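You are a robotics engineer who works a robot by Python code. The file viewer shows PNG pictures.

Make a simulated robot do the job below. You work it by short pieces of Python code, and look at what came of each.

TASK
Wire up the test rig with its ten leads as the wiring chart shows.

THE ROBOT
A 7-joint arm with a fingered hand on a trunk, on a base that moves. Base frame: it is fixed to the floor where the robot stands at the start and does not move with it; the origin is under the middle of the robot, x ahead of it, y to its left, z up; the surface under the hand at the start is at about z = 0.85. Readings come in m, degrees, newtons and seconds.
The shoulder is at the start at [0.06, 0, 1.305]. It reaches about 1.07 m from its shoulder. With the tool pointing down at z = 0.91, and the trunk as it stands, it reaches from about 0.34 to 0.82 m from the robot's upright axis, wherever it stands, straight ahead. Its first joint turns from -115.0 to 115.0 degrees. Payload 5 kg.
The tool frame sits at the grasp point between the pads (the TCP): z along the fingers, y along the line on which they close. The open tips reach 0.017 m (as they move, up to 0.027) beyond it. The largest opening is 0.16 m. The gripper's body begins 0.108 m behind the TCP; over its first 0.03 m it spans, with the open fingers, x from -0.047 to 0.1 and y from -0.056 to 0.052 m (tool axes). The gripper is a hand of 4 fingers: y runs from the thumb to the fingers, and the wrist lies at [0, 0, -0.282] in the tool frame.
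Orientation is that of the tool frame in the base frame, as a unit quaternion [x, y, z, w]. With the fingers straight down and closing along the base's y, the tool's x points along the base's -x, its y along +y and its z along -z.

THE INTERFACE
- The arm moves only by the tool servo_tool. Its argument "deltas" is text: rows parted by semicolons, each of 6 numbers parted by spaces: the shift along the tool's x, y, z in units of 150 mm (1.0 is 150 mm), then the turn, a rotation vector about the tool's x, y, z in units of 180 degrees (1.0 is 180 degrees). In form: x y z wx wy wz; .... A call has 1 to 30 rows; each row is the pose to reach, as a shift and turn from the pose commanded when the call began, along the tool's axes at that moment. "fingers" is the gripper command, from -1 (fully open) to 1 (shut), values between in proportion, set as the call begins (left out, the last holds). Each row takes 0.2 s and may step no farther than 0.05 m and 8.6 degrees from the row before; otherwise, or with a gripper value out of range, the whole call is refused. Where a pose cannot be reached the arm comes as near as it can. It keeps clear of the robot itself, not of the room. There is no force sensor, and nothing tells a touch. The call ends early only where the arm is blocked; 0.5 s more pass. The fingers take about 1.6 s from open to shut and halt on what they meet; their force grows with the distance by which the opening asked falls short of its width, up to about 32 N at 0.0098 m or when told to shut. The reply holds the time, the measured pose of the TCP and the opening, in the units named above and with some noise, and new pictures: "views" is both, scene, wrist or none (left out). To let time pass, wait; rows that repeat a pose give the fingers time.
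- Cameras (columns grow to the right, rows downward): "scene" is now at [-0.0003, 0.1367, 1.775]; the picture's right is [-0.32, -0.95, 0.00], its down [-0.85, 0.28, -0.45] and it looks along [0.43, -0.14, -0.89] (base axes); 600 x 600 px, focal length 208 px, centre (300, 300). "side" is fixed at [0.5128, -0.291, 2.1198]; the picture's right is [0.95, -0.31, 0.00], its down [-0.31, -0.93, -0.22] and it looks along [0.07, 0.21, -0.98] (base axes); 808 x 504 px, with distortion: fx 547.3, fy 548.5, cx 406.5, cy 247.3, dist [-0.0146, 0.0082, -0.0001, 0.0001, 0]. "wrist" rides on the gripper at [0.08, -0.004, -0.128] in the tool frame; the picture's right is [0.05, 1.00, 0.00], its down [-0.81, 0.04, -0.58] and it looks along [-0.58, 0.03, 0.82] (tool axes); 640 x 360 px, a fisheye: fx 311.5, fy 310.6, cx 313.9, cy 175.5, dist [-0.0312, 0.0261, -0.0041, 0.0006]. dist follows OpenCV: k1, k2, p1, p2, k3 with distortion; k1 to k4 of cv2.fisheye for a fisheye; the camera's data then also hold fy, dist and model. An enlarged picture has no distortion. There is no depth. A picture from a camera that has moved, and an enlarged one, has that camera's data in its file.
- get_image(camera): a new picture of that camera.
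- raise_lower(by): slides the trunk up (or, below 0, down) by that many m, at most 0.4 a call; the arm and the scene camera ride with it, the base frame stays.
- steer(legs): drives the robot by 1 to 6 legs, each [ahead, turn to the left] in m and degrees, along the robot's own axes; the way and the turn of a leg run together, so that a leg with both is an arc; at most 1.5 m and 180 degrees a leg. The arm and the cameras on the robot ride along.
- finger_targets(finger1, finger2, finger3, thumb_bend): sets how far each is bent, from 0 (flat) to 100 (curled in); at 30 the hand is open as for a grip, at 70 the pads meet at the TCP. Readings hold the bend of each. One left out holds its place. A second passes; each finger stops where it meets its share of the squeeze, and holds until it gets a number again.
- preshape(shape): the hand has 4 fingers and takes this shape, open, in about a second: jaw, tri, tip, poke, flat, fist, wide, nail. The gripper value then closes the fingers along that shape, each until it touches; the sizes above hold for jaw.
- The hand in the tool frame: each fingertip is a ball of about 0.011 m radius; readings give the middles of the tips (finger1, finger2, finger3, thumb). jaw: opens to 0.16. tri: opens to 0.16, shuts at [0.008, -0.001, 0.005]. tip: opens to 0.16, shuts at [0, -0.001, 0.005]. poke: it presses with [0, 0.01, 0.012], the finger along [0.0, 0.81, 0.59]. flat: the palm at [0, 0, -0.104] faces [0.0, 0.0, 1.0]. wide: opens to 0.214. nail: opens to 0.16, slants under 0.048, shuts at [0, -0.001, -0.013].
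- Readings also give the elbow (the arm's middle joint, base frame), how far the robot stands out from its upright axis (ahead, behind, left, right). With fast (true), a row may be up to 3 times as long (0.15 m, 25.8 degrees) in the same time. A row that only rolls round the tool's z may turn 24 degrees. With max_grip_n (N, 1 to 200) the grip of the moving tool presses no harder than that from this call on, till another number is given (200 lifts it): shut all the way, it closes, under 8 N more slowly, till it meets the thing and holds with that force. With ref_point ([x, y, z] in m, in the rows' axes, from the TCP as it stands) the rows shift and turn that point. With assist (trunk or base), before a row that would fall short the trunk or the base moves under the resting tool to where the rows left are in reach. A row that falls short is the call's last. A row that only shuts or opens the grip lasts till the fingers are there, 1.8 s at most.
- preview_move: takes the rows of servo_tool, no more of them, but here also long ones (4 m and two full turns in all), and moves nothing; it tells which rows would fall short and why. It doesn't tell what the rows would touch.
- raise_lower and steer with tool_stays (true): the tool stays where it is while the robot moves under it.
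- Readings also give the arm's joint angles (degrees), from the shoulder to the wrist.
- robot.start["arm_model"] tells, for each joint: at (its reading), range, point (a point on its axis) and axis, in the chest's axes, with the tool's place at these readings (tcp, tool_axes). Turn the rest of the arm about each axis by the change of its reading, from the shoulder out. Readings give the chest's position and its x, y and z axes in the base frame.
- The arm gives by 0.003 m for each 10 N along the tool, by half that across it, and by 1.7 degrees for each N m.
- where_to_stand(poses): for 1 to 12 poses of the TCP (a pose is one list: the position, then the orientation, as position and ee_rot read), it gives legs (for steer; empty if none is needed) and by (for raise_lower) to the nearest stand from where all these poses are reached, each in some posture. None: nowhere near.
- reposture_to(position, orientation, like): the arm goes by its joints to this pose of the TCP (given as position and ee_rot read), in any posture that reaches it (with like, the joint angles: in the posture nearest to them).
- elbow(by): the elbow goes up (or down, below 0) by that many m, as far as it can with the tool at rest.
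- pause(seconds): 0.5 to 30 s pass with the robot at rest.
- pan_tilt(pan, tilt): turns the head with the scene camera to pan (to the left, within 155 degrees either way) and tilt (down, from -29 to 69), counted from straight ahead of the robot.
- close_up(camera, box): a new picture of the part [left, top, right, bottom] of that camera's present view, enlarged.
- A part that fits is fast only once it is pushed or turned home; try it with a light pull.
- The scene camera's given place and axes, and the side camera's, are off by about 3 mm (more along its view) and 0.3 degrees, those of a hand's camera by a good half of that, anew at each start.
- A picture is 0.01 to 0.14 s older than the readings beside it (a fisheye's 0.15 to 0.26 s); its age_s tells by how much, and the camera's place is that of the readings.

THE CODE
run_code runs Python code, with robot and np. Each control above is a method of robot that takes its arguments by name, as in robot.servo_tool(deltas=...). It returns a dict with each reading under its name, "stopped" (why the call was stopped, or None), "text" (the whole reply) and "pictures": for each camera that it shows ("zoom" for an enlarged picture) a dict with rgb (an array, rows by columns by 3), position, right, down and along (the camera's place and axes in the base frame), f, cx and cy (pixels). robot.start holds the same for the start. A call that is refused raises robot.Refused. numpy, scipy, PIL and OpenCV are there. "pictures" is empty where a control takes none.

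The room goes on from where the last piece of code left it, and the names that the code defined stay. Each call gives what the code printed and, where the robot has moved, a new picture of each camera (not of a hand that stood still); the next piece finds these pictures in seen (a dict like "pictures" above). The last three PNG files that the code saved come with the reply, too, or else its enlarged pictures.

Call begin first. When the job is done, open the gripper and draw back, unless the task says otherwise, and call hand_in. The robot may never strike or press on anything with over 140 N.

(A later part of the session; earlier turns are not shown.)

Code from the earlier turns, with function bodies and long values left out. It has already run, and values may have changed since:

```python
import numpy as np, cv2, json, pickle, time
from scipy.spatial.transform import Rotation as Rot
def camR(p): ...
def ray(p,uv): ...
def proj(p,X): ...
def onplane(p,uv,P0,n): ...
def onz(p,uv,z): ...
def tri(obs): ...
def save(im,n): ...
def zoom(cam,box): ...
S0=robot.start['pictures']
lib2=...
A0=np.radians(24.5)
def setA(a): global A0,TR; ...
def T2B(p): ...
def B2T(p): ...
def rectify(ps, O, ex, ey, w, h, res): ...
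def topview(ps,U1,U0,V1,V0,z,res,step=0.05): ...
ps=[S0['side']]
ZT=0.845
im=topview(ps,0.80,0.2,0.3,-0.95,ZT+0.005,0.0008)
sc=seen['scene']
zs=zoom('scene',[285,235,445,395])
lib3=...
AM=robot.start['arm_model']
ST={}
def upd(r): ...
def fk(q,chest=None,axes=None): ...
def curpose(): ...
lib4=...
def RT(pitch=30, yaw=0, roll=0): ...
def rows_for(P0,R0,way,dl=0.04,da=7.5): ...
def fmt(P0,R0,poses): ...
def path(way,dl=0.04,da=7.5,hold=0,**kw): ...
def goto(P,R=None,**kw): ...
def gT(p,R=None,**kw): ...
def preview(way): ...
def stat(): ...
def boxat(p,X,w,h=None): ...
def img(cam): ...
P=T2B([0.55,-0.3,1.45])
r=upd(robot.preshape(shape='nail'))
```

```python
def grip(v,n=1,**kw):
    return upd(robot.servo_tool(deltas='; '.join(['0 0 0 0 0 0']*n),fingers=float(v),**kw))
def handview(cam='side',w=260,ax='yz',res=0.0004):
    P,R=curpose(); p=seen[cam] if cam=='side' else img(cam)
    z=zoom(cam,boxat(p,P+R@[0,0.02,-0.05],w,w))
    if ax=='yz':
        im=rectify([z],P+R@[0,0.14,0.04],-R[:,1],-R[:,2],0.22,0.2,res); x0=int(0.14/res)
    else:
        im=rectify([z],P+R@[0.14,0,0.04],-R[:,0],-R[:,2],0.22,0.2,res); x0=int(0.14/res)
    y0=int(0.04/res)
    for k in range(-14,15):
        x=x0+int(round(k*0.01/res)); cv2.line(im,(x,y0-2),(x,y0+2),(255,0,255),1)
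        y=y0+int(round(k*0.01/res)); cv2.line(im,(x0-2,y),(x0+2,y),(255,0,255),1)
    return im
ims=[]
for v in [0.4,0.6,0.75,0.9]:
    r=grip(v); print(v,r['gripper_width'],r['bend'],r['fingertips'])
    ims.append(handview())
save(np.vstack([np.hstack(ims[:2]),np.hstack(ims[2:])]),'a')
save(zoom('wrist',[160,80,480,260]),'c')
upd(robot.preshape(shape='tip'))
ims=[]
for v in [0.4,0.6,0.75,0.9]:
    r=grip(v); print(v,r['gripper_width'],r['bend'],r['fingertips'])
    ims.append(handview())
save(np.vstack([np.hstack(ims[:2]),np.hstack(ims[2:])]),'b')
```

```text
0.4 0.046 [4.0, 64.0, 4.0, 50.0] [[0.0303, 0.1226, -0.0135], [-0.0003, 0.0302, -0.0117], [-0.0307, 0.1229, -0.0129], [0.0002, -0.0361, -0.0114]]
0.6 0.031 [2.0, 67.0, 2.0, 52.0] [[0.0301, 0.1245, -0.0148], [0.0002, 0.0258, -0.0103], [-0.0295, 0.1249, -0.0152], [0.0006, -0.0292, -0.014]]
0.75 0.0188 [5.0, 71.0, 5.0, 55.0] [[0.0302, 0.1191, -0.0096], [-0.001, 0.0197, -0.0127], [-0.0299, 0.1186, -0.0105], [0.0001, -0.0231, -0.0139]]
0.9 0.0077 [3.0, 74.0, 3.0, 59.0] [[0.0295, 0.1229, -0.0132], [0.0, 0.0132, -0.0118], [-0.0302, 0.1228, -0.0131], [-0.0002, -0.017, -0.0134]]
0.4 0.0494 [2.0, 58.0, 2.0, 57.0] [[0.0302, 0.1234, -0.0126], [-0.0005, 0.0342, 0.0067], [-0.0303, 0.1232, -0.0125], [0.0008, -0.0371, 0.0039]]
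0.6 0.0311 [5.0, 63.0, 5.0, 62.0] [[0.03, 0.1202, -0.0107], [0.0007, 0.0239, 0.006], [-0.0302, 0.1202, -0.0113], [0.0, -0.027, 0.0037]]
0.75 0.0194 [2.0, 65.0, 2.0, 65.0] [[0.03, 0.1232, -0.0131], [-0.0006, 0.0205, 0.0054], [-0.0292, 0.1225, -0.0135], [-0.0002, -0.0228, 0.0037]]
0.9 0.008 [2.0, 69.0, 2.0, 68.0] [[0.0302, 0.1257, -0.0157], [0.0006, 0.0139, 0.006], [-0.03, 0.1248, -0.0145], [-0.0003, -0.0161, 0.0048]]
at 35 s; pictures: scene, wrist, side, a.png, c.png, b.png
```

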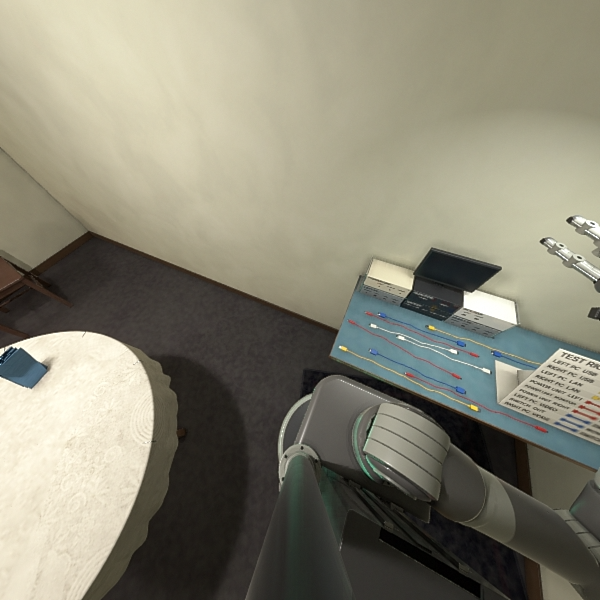

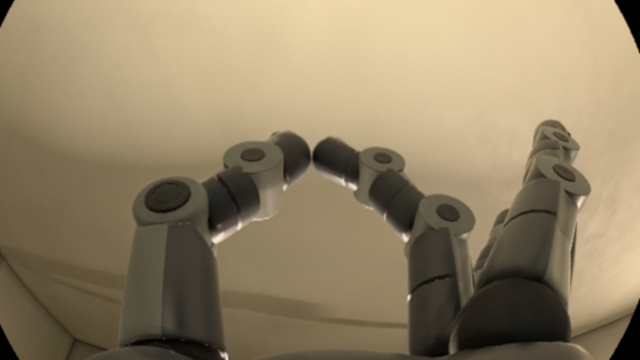

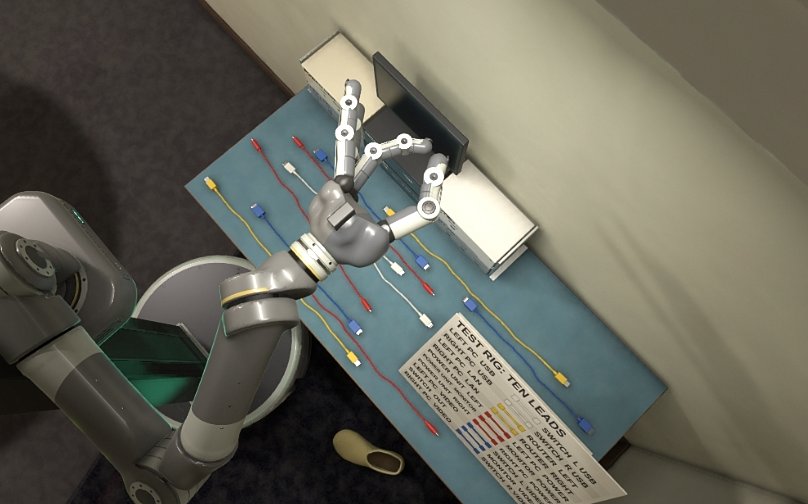

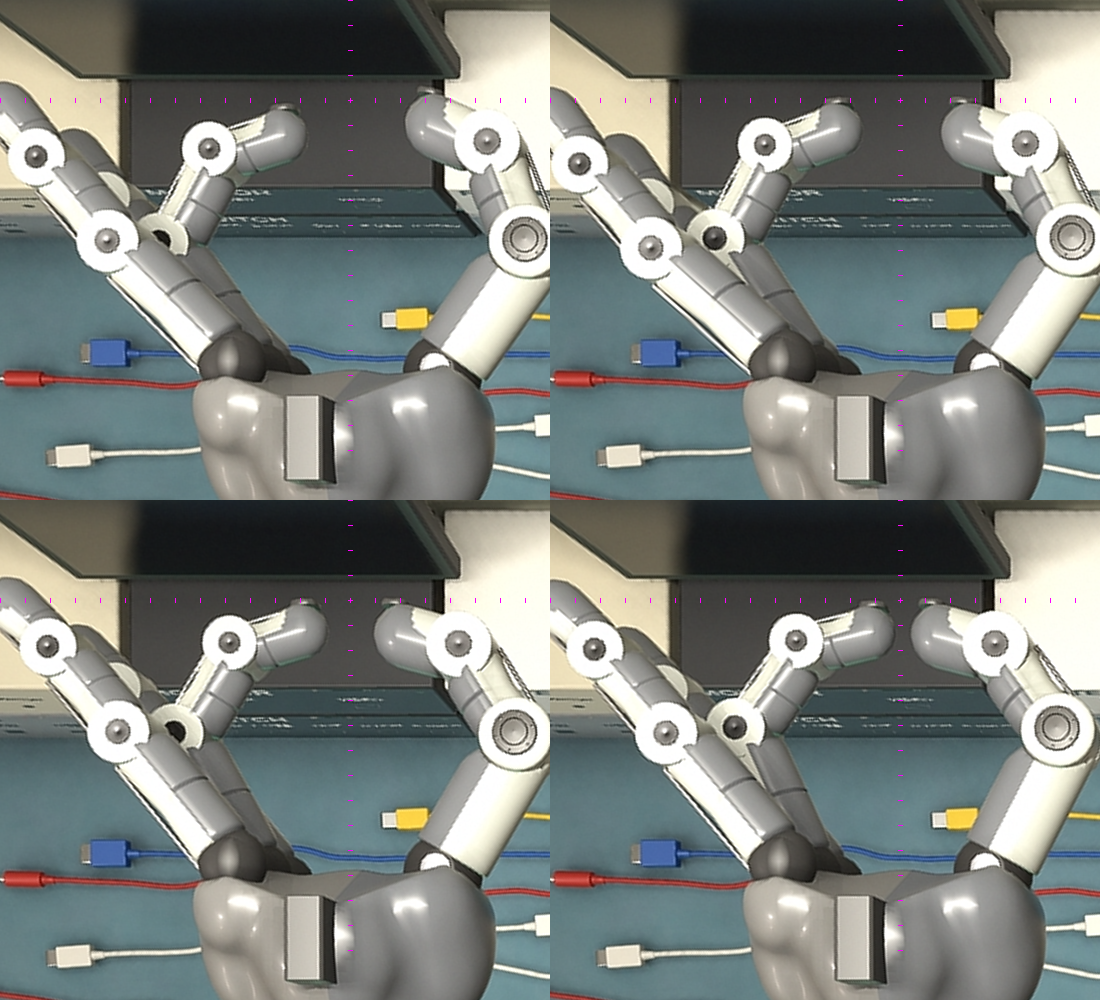

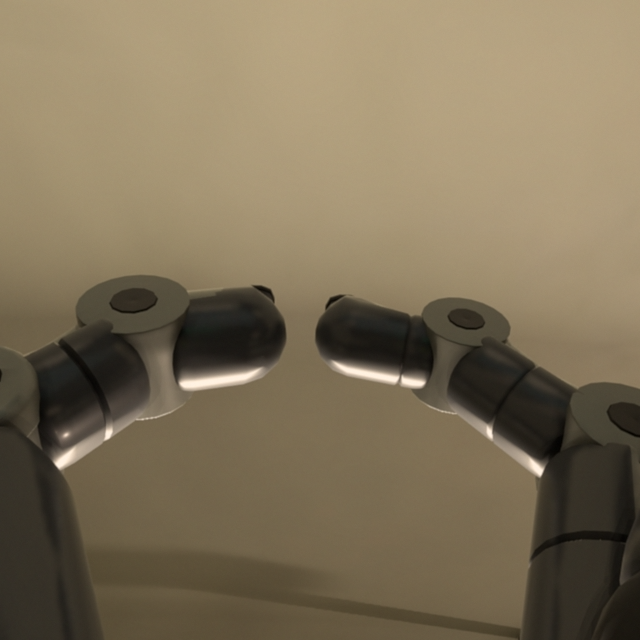

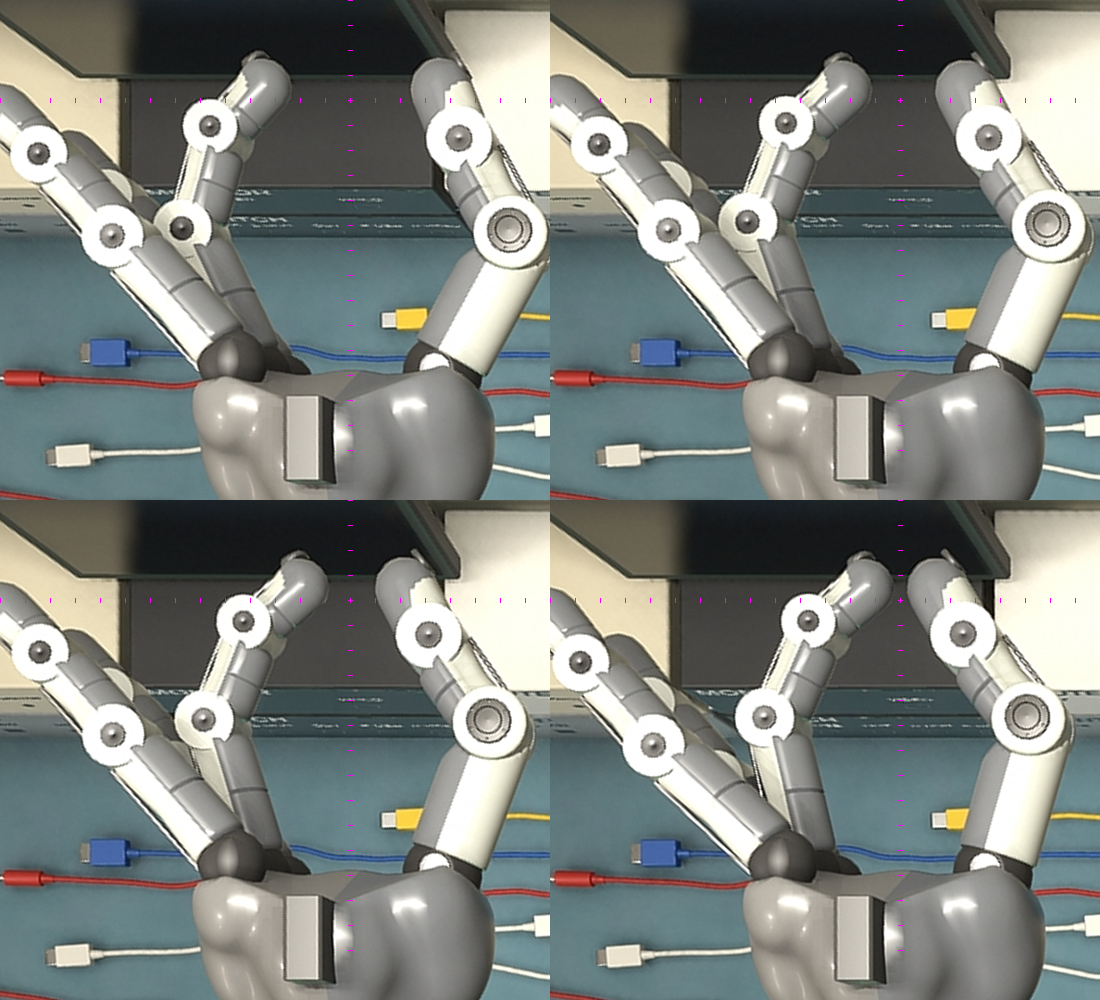

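```python
ims=[]
r=grip(0.6)
r=upd(robot.finger_targets(finger1=100,finger3=100)); print(r['text'])
r=upd(robot.pause(seconds=1)); print(r['gripper_width'],r['bend'],r['fingertips'])
ims.append(handview())
save(zoom('wrist',[120,0,520,360]),'c')
r=upd(robot.finger_targets(finger2=60,thumb_bend=60)); print(r['gripper_width'],r['bend'],r['fingertips'])
ims.append(handview())
r=upd(robot.finger_targets(finger2=66,thumb_bend=66)); print(r['gripper_width'],r['bend'],r['fingertips'])
ims.append(handview())
r=upd(robot.finger_targets(finger1=0,finger3=0)); print(r['gripper_width'],r['bend'],r['fingertips'])
ims.append(handview())
save(np.vstack([np.hstack(ims[:2]),np.hstack(ims[2:])]),'b')
```

```text
clock: 36.7
position: [0.6237, -0.0437, 1.4488]
ee_rot: [-0.151, 0.693, 0.15, 0.689]
gripper_width: 0.0876
shape: fingers
bend: [40.0, 62.0, 40.0, 62.0]
fingertips: [[0.0301, 0.069, 0.013], [0.0003, 0.0266, 0.0061], [-0.0309, 0.069, 0.0132], [0.0001, -0.0283, 0.0038]]
joint angles: [98.6, 109.7, 125.0, 120.1, -126.8, 48.9, -85.7]
elbow: [0.1058, -0.3212, 1.1943]
trunk travel left (down, up): [-0.914, 0.076]
robot x, y, heading: [-0.0797, -0.0037, 24.6]
stands out: [0.647, 0.302, 0.345, 0.446]
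chest position: [-0.0826, 0.0001, 1.3111]
chest axes: [[0.9086, 0.4176, 0.0], [-0.4176, 0.9086, 0.0], [0.0, 0.0, 1.0]]
head pan, tilt: [23.9, 58.1]
0.0355 [68.0, 62.0, 68.0, 62.0] [[0.0296, 0.0106, 0.0095], [0.0003, 0.0266, 0.0061], [-0.0301, 0.0107, 0.0096], [-0.0004, -0.0288, 0.004]]
0.0227 [85.0, 60.0, 85.0, 60.0] [[0.0305, -0.0209, -0.0151], [-0.0002, 0.0304, 0.0062], [-0.0296, -0.0207, -0.0148], [0.0007, -0.0321, 0.0044]]
0.0368 [94.0, 66.0, 94.0, 66.0] [[0.0299, -0.0264, -0.0381], [0.0002, 0.0186, 0.0056], [-0.0294, -0.026, -0.038], [-0.0002, -0.0202, 0.0041]]
0.0318 [71.0, 66.0, 71.0, 66.0] [[0.0298, 0.0139, -0.0034], [0.0002, 0.0186, 0.0056], [-0.0298, 0.014, -0.0039], [-0.0003, -0.0213, 0.0041]]
at 42 s; pictures: scene, wrist, side, c.png, b.png
```

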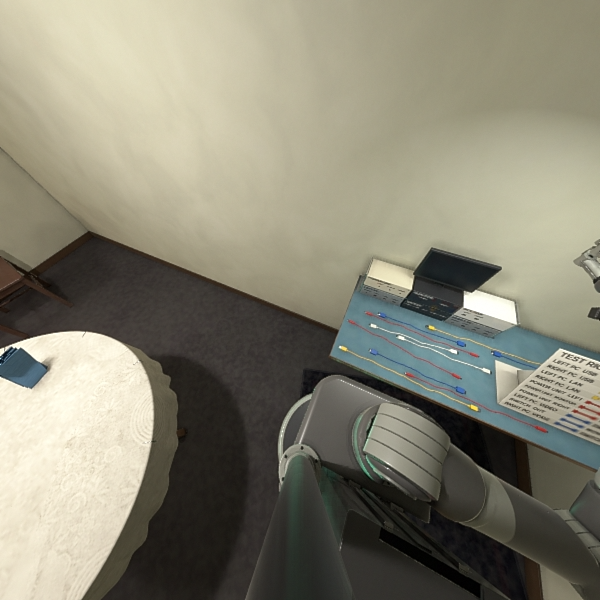

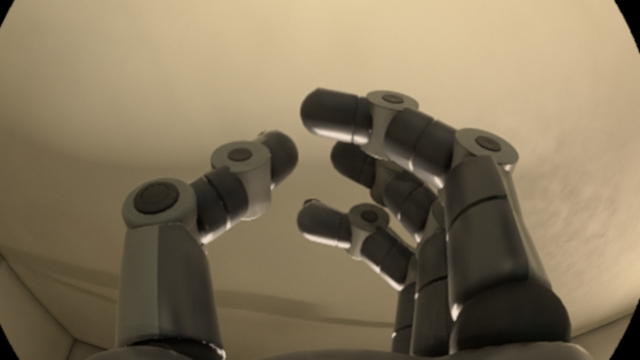

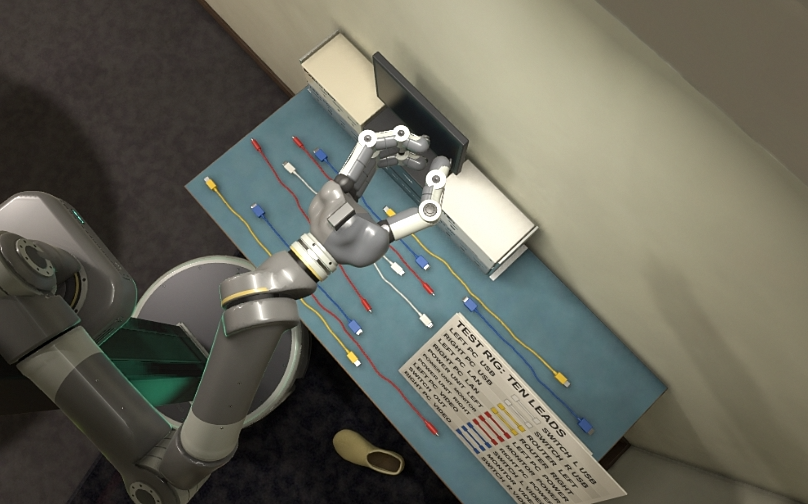

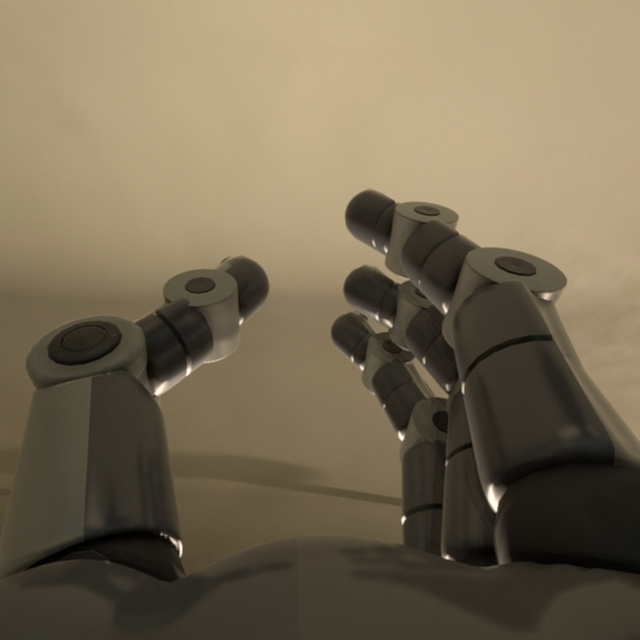

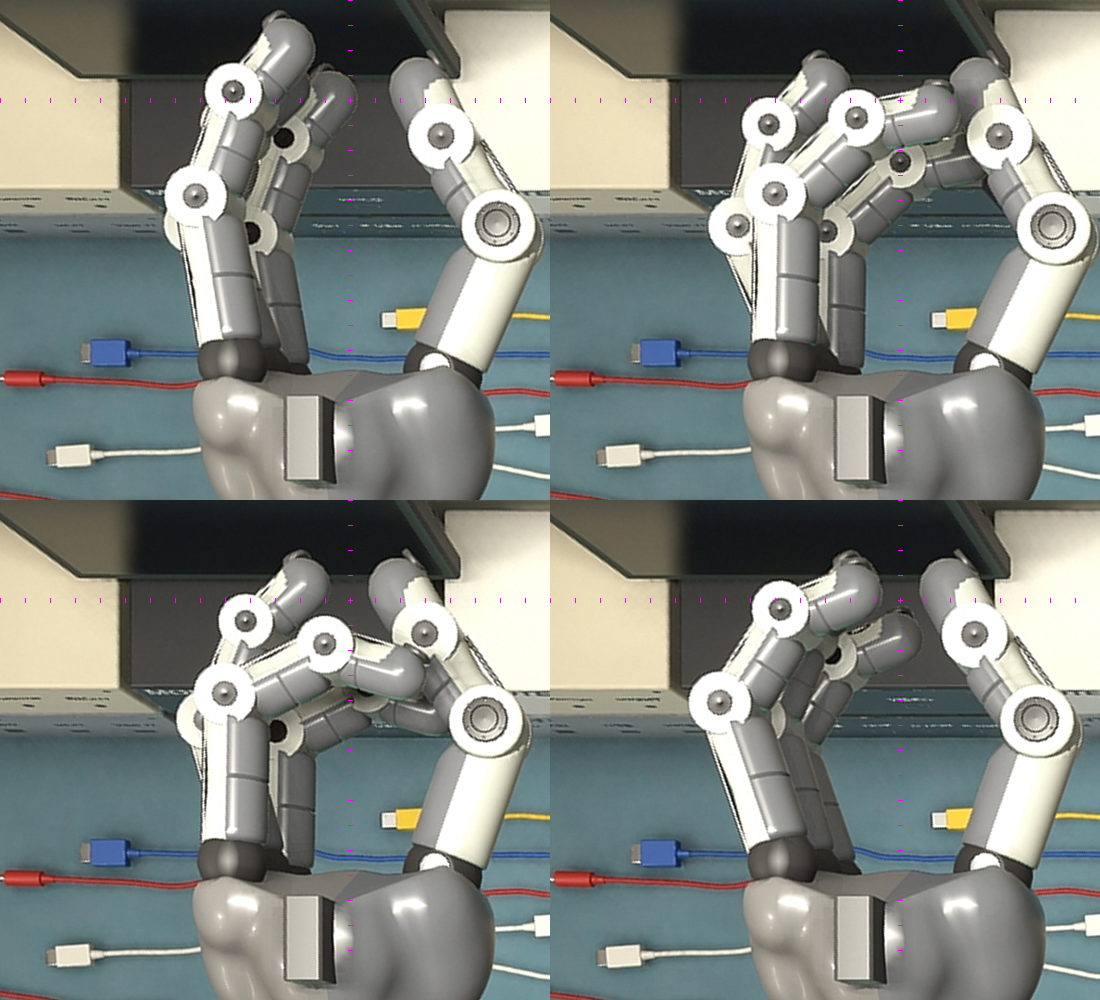

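```python
def ft(wait=0,**kw):
    r=upd(robot.finger_targets(**kw))
    if wait: r=upd(robot.pause(seconds=wait))
    return r
r=ft(3.5,finger1=0,finger3=100,finger2=63,thumb_bend=63); print(r['gripper_width'],r['bend'],r['fingertips'])
P,R=curpose()
z=zoom('side',boxat(seen['side'],P+R@[0,0.02,-0.05],260,260))
res=0.0003
def rv(z,O,ex,ey,w,h,x0,y0):
    im=rectify([z],O,ex,ey,w,h,res); x0=int(x0/res);y0=int(y0/res)
    for k in range(-14,15):
        x=x0+int(round(k*0.01/res)); cv2.line(im,(x,y0-3),(x,y0+3),(255,0,255),1)
        y=y0+int(round(k*0.01/res)); cv2.line(im,(x0-3,y),(x0+3,y),(255,0,255),1)
    return im
a=rv(z,P+R@[-0.04,0.14,0.04],-R[:,1],-R[:,2],0.22,0.2,0.14,0.04)
save(zoom('wrist',[120,0,520,360]),'c')
R2=RT(90,0,90)
print(preview([(P,R2)]))
goto(P,R2,da=8); stat()
P,R=curpose()
z=zoom('side',boxat(seen['side'],P+R@[0,0.02,-0.05],300,300))
b=rv(z,P+R@[-0.09,0.0,0.04],R[:,0],-R[:,2],0.22,0.2,0.09,0.04)
save(np.hstack([a,b]),'a')
```

```text
0.1414 [1.0, 63.0, 100.0, 63.0] [[0.0298, 0.1253, -0.0155], [0.0003, 0.0236, 0.0055], [-0.0295, -0.0244, -0.0523], [-0.0004, -0.0272, 0.0048]]
every row is in reach
fingertips at the last pose, as now bent (base frame): [[0.596, -0.023, 1.575], [0.629, -0.041, 1.473], [0.589, -0.092, 1.424], [0.628, -0.042, 1.422]]
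T pos [ 0.5494 -0.2989  1.4489] z [1.     0.0005 0.0086] y [-0.0086  0.0029  1.    ] w 0.1415 bend [1.0, 63.0, 100.0, 63.0] q [97.6, 112.3, 126.1, 120.7, -128.4, 50.1, 2.6] t 49.9
at 50 s; pictures: scene, wrist, side, c.png, a.png
```

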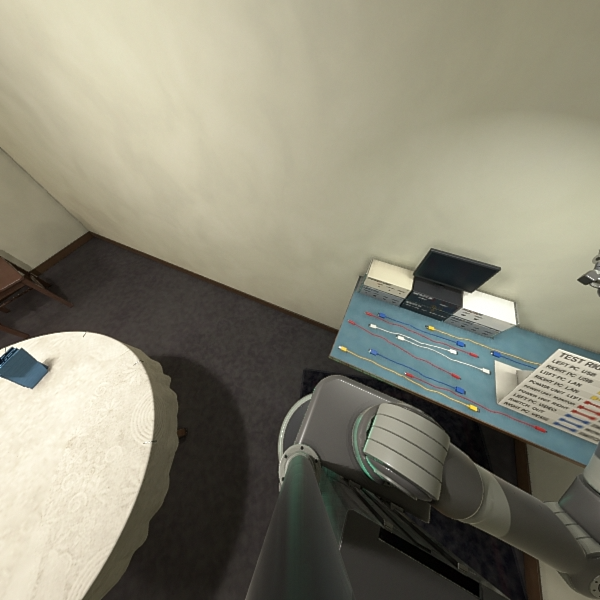

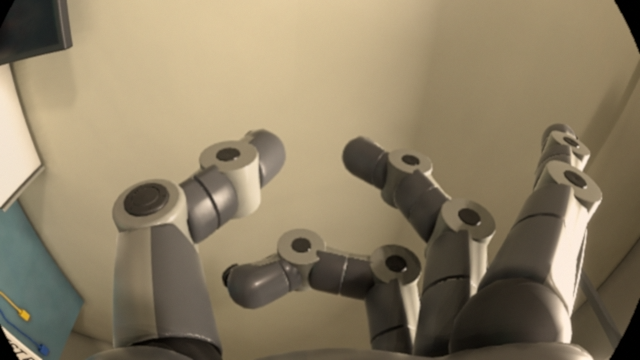

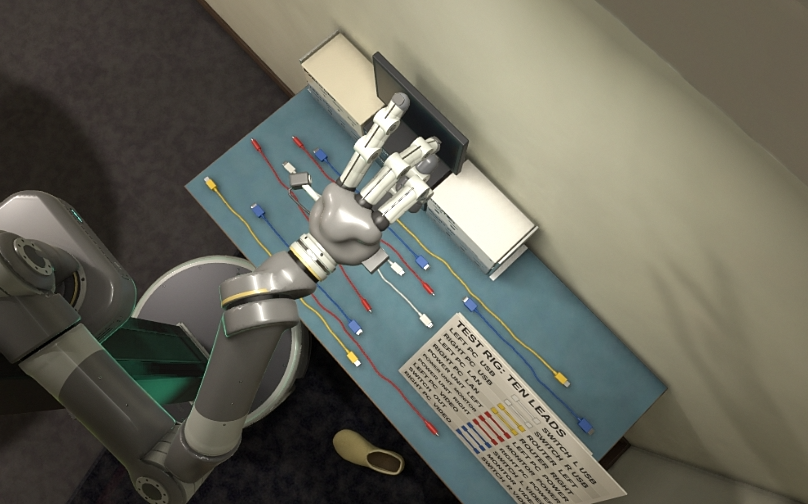

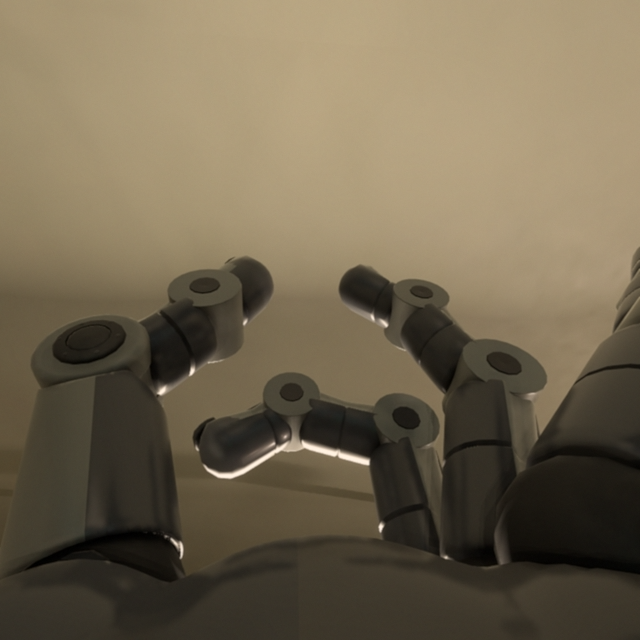

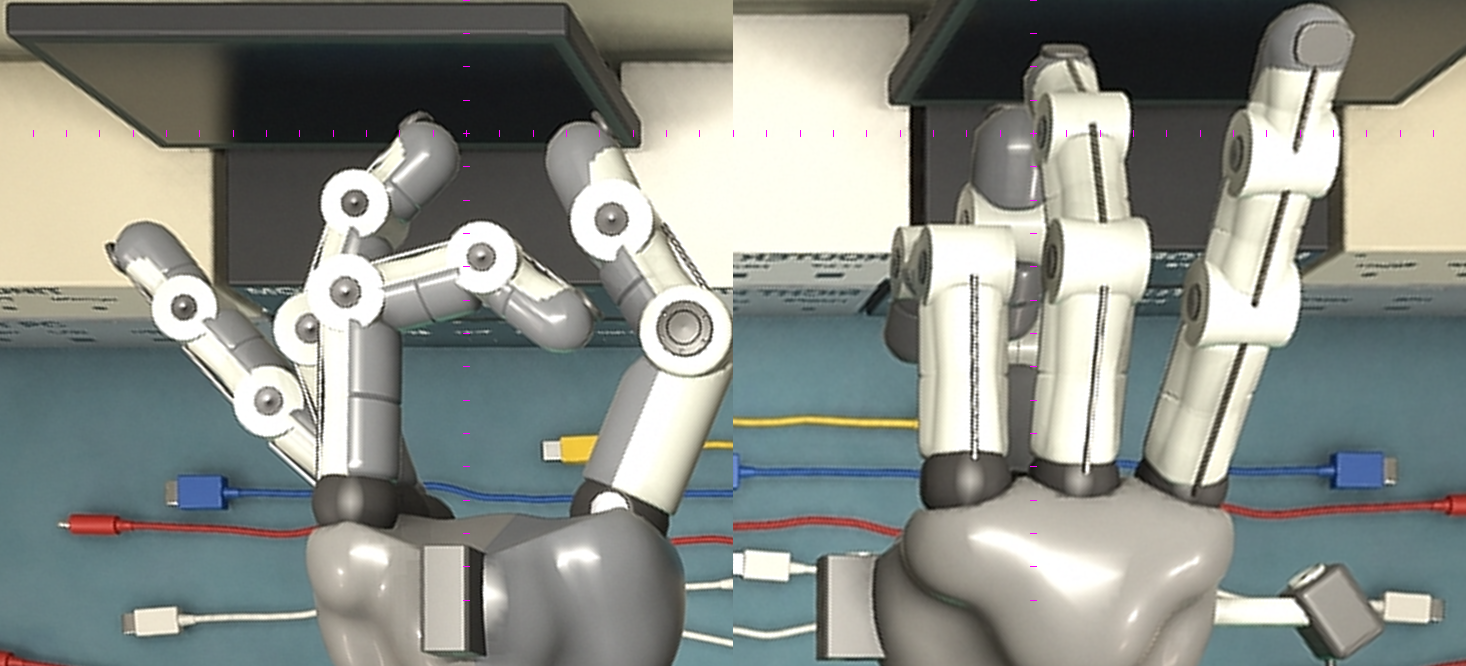

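```python
P=T2B([0.42,-0.15,1.25])
print(preview([(P,RT(35))]))
goto(P,RT(35)); stat()
r=upd(robot.steer(legs=[[0,-90],[0.11,0],[0,90]])); print(r['text'])
print(B2T(list(r['robot x, y, heading'][:2])+[0]))
r=upd(robot.pan_tilt(pan=-10,tilt=55))
```

```text
every row is in reach
fingertips at the last pose, as now bent (base frame): [[0.361, 0.139, 1.247], [0.437, 0.062, 1.246], [0.45, 0.014, 1.31], [0.457, 0.015, 1.247]]
T pos [ 0.4197 -0.1506  1.25  ] z [ 0.5755 -0.0009 -0.8178] y [0.0026 1.     0.0007] w 0.1415 bend [1.0, 63.0, 100.0, 63.0] q [108.4, 73.2, 112.9, 135.5, -102.6, 75.1, -75.2] t 53.2
clock: 62.1
position: [0.4892, -0.0729, 1.2501]
ee_rot: [-0.19, 0.935, 0.06, 0.293]
gripper_width: 0.1419
shape: fingers
bend: [1.0, 63.0, 100.0, 63.0]
fingertips: [[0.0298, 0.1253, -0.0155], [-0.0002, 0.0256, 0.0061], [-0.03, -0.0259, -0.0529], [-0.0004, -0.0272, 0.0048]]
joint angles: [108.3, 72.9, 112.8, 135.3, -102.4, 75.0, -75.2]
elbow: [0.086, -0.4386, 1.4366]
trunk travel left (down, up): [-0.916, 0.074]
robot x, y, heading: [-0.0362, -0.1006, 23.2]
stands out: [0.516, 0.302, 0.345, 0.445]
chest position: [-0.0375, -0.0987, 1.3142]
chest axes: [[0.9179, 0.3969, -0.0002], [-0.3969, 0.9179, 0.0002], [0.0003, -0.0001, 1.0]]
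head pan, tilt: [23.9, 58.1]
[-0.0747 -0.0765  0.    ]
at 63 s; pictures: scene, wrist, side
```

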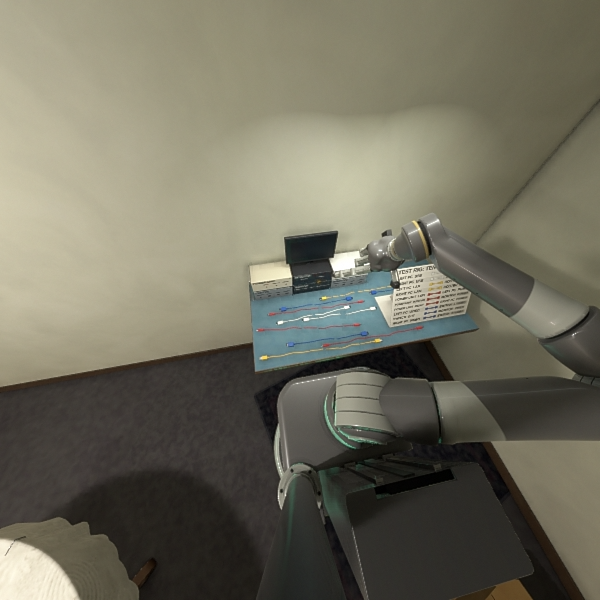

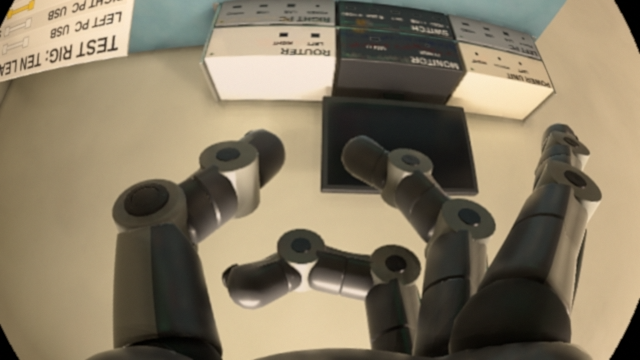

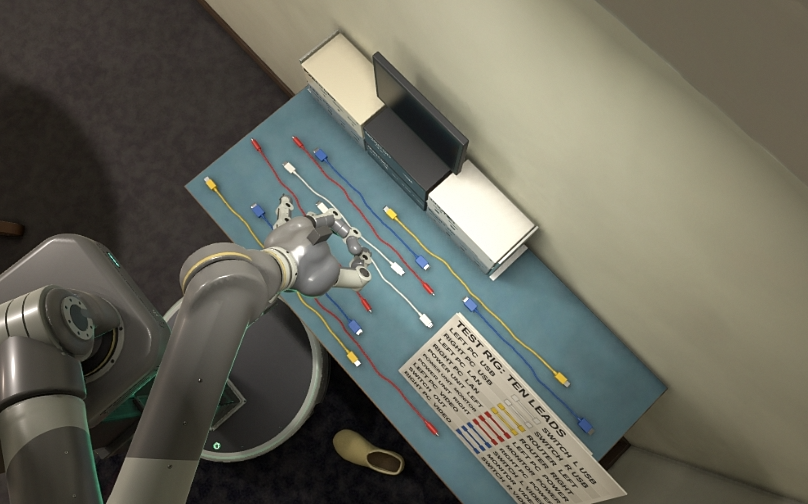

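```python
zc=zoom('scene',[370,245,490,365]); save(zc,'c')
zsd=zoom('side',[390,300,640,504])
print('TL side', B2T(onz(zsd,(263,32),1.05)))
gT([0.52,-0.12,1.0],RT(35)); stat(); print(B2T(ST['elbow']))
gT([0.55,-0.12,0.91],RT(35)); stat(); print(B2T(ST['elbow']))
w=img('wrist')
def rot(im): 
    if isinstance(im,dict): im=im['rgb']
    return np.ascontiguousarray(im[::-1,::-1])
z=zoom('wrist',[180,70,460,228]); save(rot(z),'a'); print(z['rgb'].shape,z['f'])
```

```text
TL side [ 0.4924 -0.4686  1.05  ]
T pos [ 0.5195 -0.1191  1.0021] z [ 0.5741 -0.0011 -0.8188] y [0.0043 1.     0.0017] w 0.1419 bend [1.0, 63.0, 100.0, 63.0] q [70.6, 83.8, 73.9, 132.7, -151.4, 71.3, -34.4] t 65.5
[ 0.1436 -0.4306  1.3395]
T pos [ 0.551  -0.119   0.9074] z [ 0.5725  0.0035 -0.8199] y [-0.0039  1.      0.0016] w 0.1419 bend [1.0, 63.0, 100.0, 63.0] q [65.8, 92.1, 65.1, 123.0, -160.1, 66.3, -32.6] t 66.6
[ 0.1711 -0.4159  1.2745]
(640, 640, 3) 628.9
at 67 s; pictures: scene, wrist, side, c.png, a.png
```

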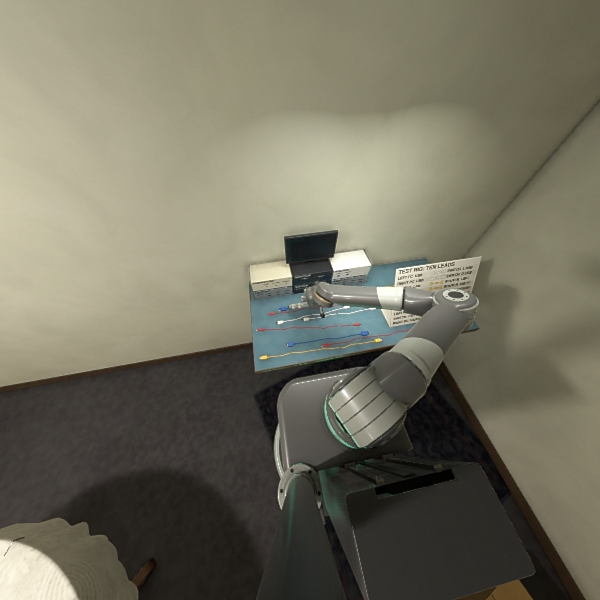

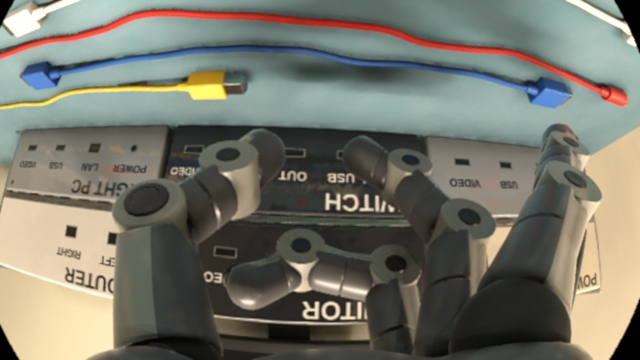

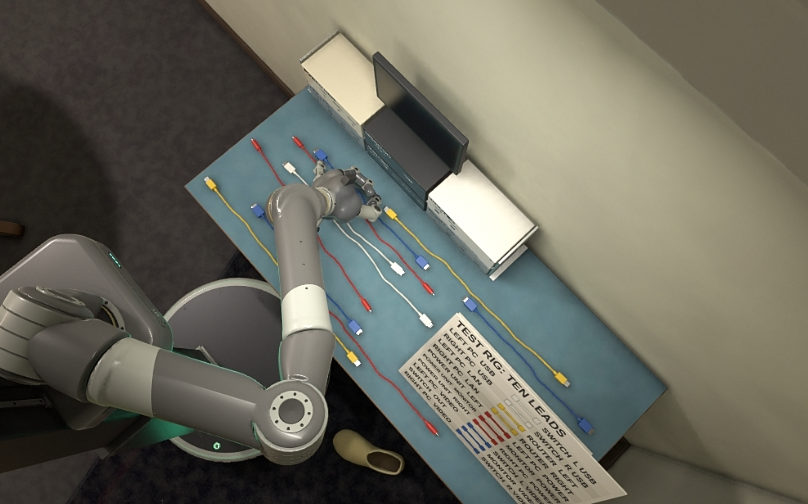

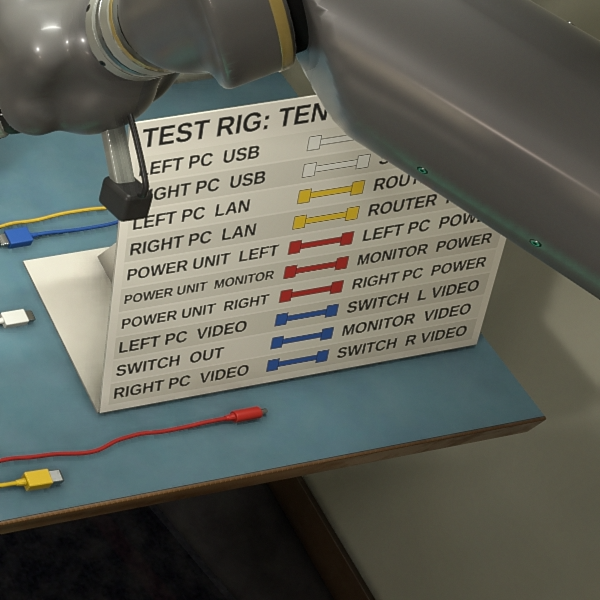

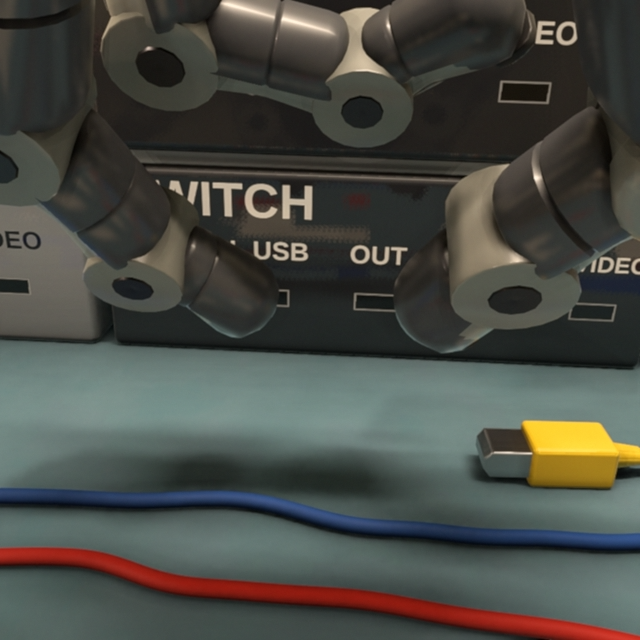

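```python
print({a:b for a,b in z.items() if a!='rgb'}); print({a:b for a,b in w.items() if a!='rgb'})
gT([0.54,-0.12,0.99],RT(35)); 
r=upd(robot.elbow(by=0.2)); stat(); print(B2T(ST['elbow']))
def wz(X,wd=107,w=None):
    w=w or wristcam()
    return zoom('wrist',boxat(w,X,wd,wd))
WC={}
def wristcam():
    P,R=curpose(); d=dict(WC); 
    d['position']=P+R@WC['p']
    for k in ('right','down','along'): d[k]=R@WC['t'+k]
    return d
w=img('wrist'); r=upd(robot.pause(seconds=0.5)); P,R=curpose()
WC.update({k:w[k] for k in ('f','fy','cx','cy','dist','model','rgb')}); WC['p']=R.T@(w['position']-P)
for k in ('right','down','along'): WC['t'+k]=R.T@w[k]
print({a:b for a,b in WC.items() if a!='rgb'})
def faceview(ps,V1,V0,Z1,Z0,U=0.628,res=0.0002):
    return rectify(ps,T2B([U,V1,Z1]),T2B([0,-1,0]),np.array([0,0,-1.]),V1-V0,Z1-Z0,res)
z=wz(T2B([0.628,-0.12,0.9]),260)
save(faceview([z],0.03,-0.27,0.98,0.83,res=0.00025),'a')
```

```text
{'position': array([0.4265, 0.0568, 0.9678]), 'right': array([-0.4569,  0.889 , -0.0305]), 'down': array([0.2897, 0.1812, 0.9398]), 'along': array([ 0.841 ,  0.4206, -0.3403]), 'f': 628.9, 'cx': 303.6, 'cy': 383.2, 'age_s': 0.237}
{'position': array([0.4265, 0.0568, 0.9678]), 'right': array([-0.4569,  0.889 , -0.0305]), 'down': array([0.2897, 0.1812, 0.9398]), 'along': array([ 0.841 ,  0.4206, -0.3403]), 'f': 311.5, 'cx': 313.9, 'cy': 175.5, 'fy': 310.6, 'dist': array([-0.0312,  0.0261, -0.0041,  0.0006]), 'model': 'fisheye', 'age_s': 0.237}
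T pos [ 0.5394 -0.1229  0.9909] z [ 0.5741 -0.0011 -0.8188] y [0.0043 1.     0.0017] w 0.1419 bend [1.0, 63.0, 100.0, 63.0] q [48.5, 51.5, 46.8, 129.3, -150.3, 37.3, 12.8] t 69.7
[ 0.2139 -0.2994  1.53  ]
{'f': 311.5, 'fy': 310.6, 'cx': 313.9, 'cy': 175.5, 'dist': array([-0.0312,  0.0261, -0.0041,  0.0006]), 'model': 'fisheye', 'p': array([ 0.0804, -0.0049, -0.1286]), 'tright': array([0.0493, 0.9987, 0.0001]), 'tdown': array([-0.8158,  0.0404, -0.5769]), 'talong': array([-0.5762,  0.0284,  0.8168])}
at 70 s; pictures: scene, wrist, side, a.png
```

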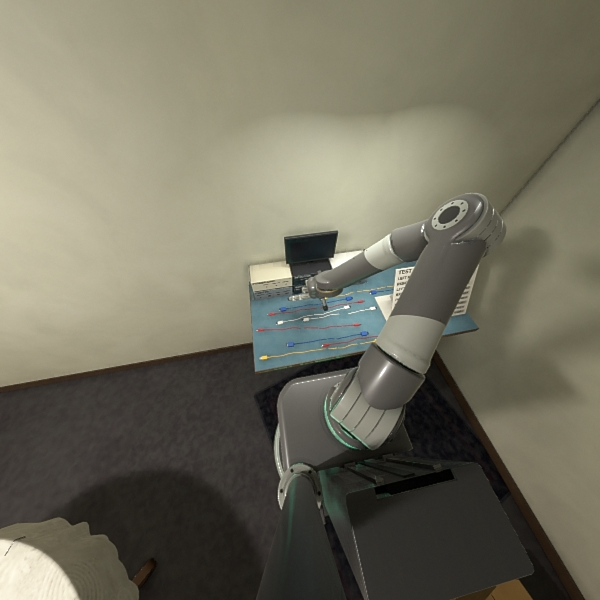

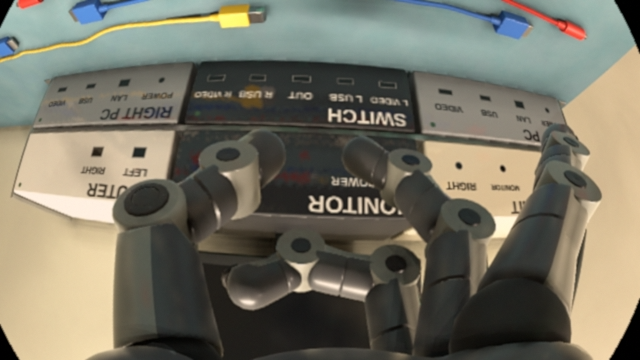

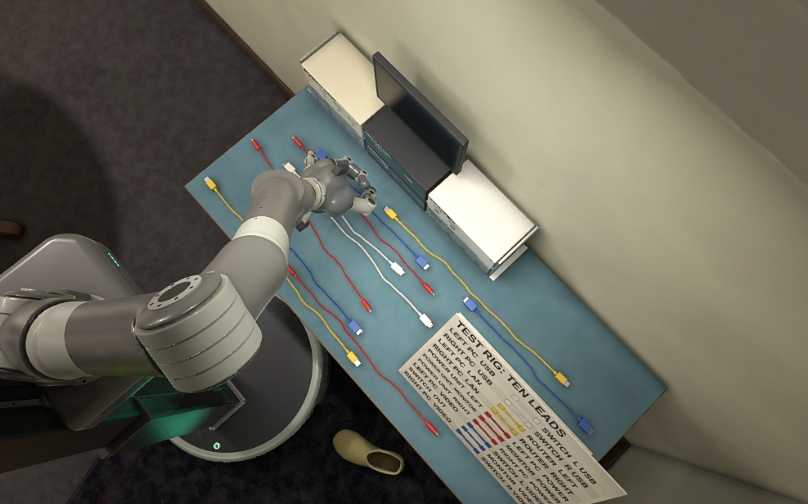

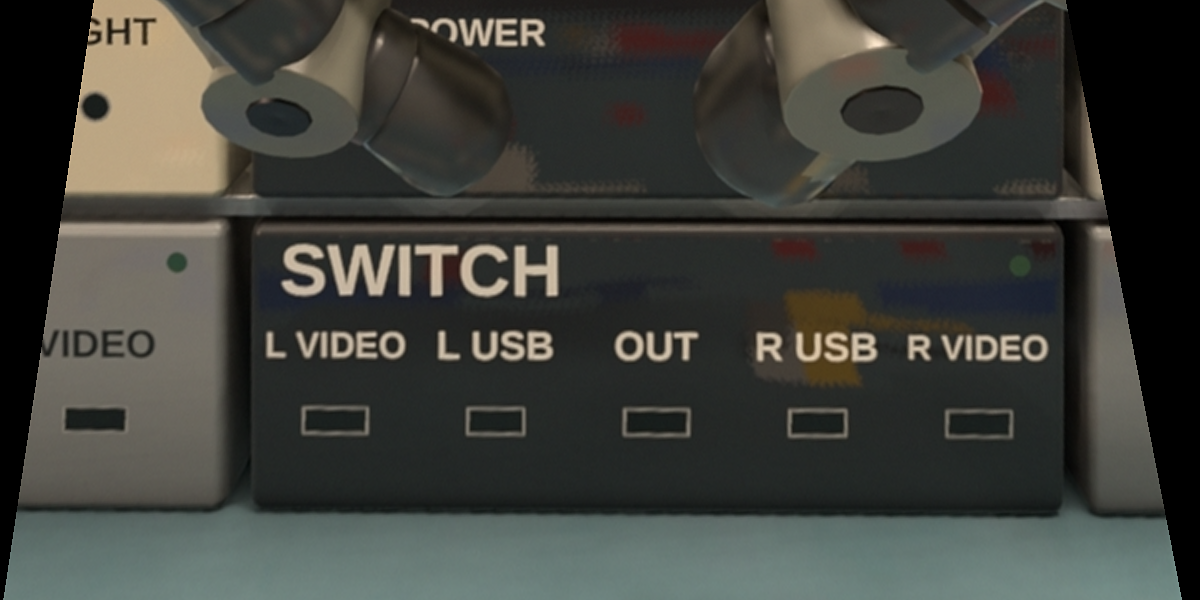

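```python
def settle(P,R=None,tol=0.0003,n=3,**kw):
    if R is None: R=curpose()[1]
    for i in range(n):
        r=goto(P,R,hold=1,**kw)
        e=curpose()[0]-P; a=np.degrees(np.linalg.norm(Rot.from_matrix(R.T@curpose()[1]).as_rotvec()))
        if np.linalg.norm(e)<tol and a<0.25: break
    return B2T(e),a,i
SV=[]
for V in [-0.13,0.09,-0.33]:
    for (U,Z) in [(0.55,1.05),(0.56,0.975)]:
        gT([U,V,Z],RT(35)); upd(robot.pause(seconds=0.6))
        e0=B2T(curpose()[0])-[U,V,Z]
        zs=[]
        Vc={-0.13:-0.134,0.09:0.08,-0.33:-0.348}[V]
        for dv in (0.05,-0.05):
            zs.append(wz(T2B([0.628,Vc+dv,0.91 if Z>1 else 0.885]),170))
        SV.append(dict(P=curpose()[0],R=curpose()[1],zs=zs,V=V,Z=Z))
        print(V,Z,e0,B2T(ST['elbow']),ST['joint angles'])
ims=[faceview(s['zs'],{-0.13:-0.134,0.09:0.08,-0.33:-0.348}[s['V']]+0.12,{-0.13:-0.134,0.09:0.08,-0.33:-0.348}[s['V']]-0.12,1.0,0.84,res=0.0004)[:400,:599] for s in SV]
save(np.vstack([np.hstack([ims[2],ims[0],ims[4]]),np.hstack([ims[3],ims[1],ims[5]])]),'a')
```

```text
-0.13 1.05 [-0.0007 -0.0002  0.0012] [ 0.183  -0.2698  1.5798] [49.3, 40.9, 48.2, 128.9, -136.0, 27.4, 9.4]
-0.13 0.975 [-0.0009  0.0002 -0.0023] [ 0.2254 -0.3026  1.5104] [47.0, 54.6, 44.9, 124.9, -149.9, 36.1, 10.4]
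0.09 1.05 [ 0.0014 -0.0017  0.0032] [ 0.2708 -0.1645  1.5579] [22.0, 46.4, 52.9, 123.4, -125.4, 49.8, 8.5]
0.09 0.975 [ 0.0007  0.0038 -0.0017] [ 0.3142 -0.1541  1.4938] [17.1, 57.2, 46.4, 119.7, -139.3, 53.8, 15.5]
-0.33 1.05 [ 0.0012 -0.0015  0.0038] [ 0.1357 -0.3035  1.5817] [59.7, 40.2, 33.9, 116.4, -136.8, 0.0, 7.3]
-0.33 0.975 [ 0.0002 -0.0014 -0.0006] [ 0.1565 -0.362   1.5069] [62.3, 54.3, 37.9, 112.6, -142.6, 10.0, 0.7]
at 81 s; pictures: scene, wrist, side, a.png
```

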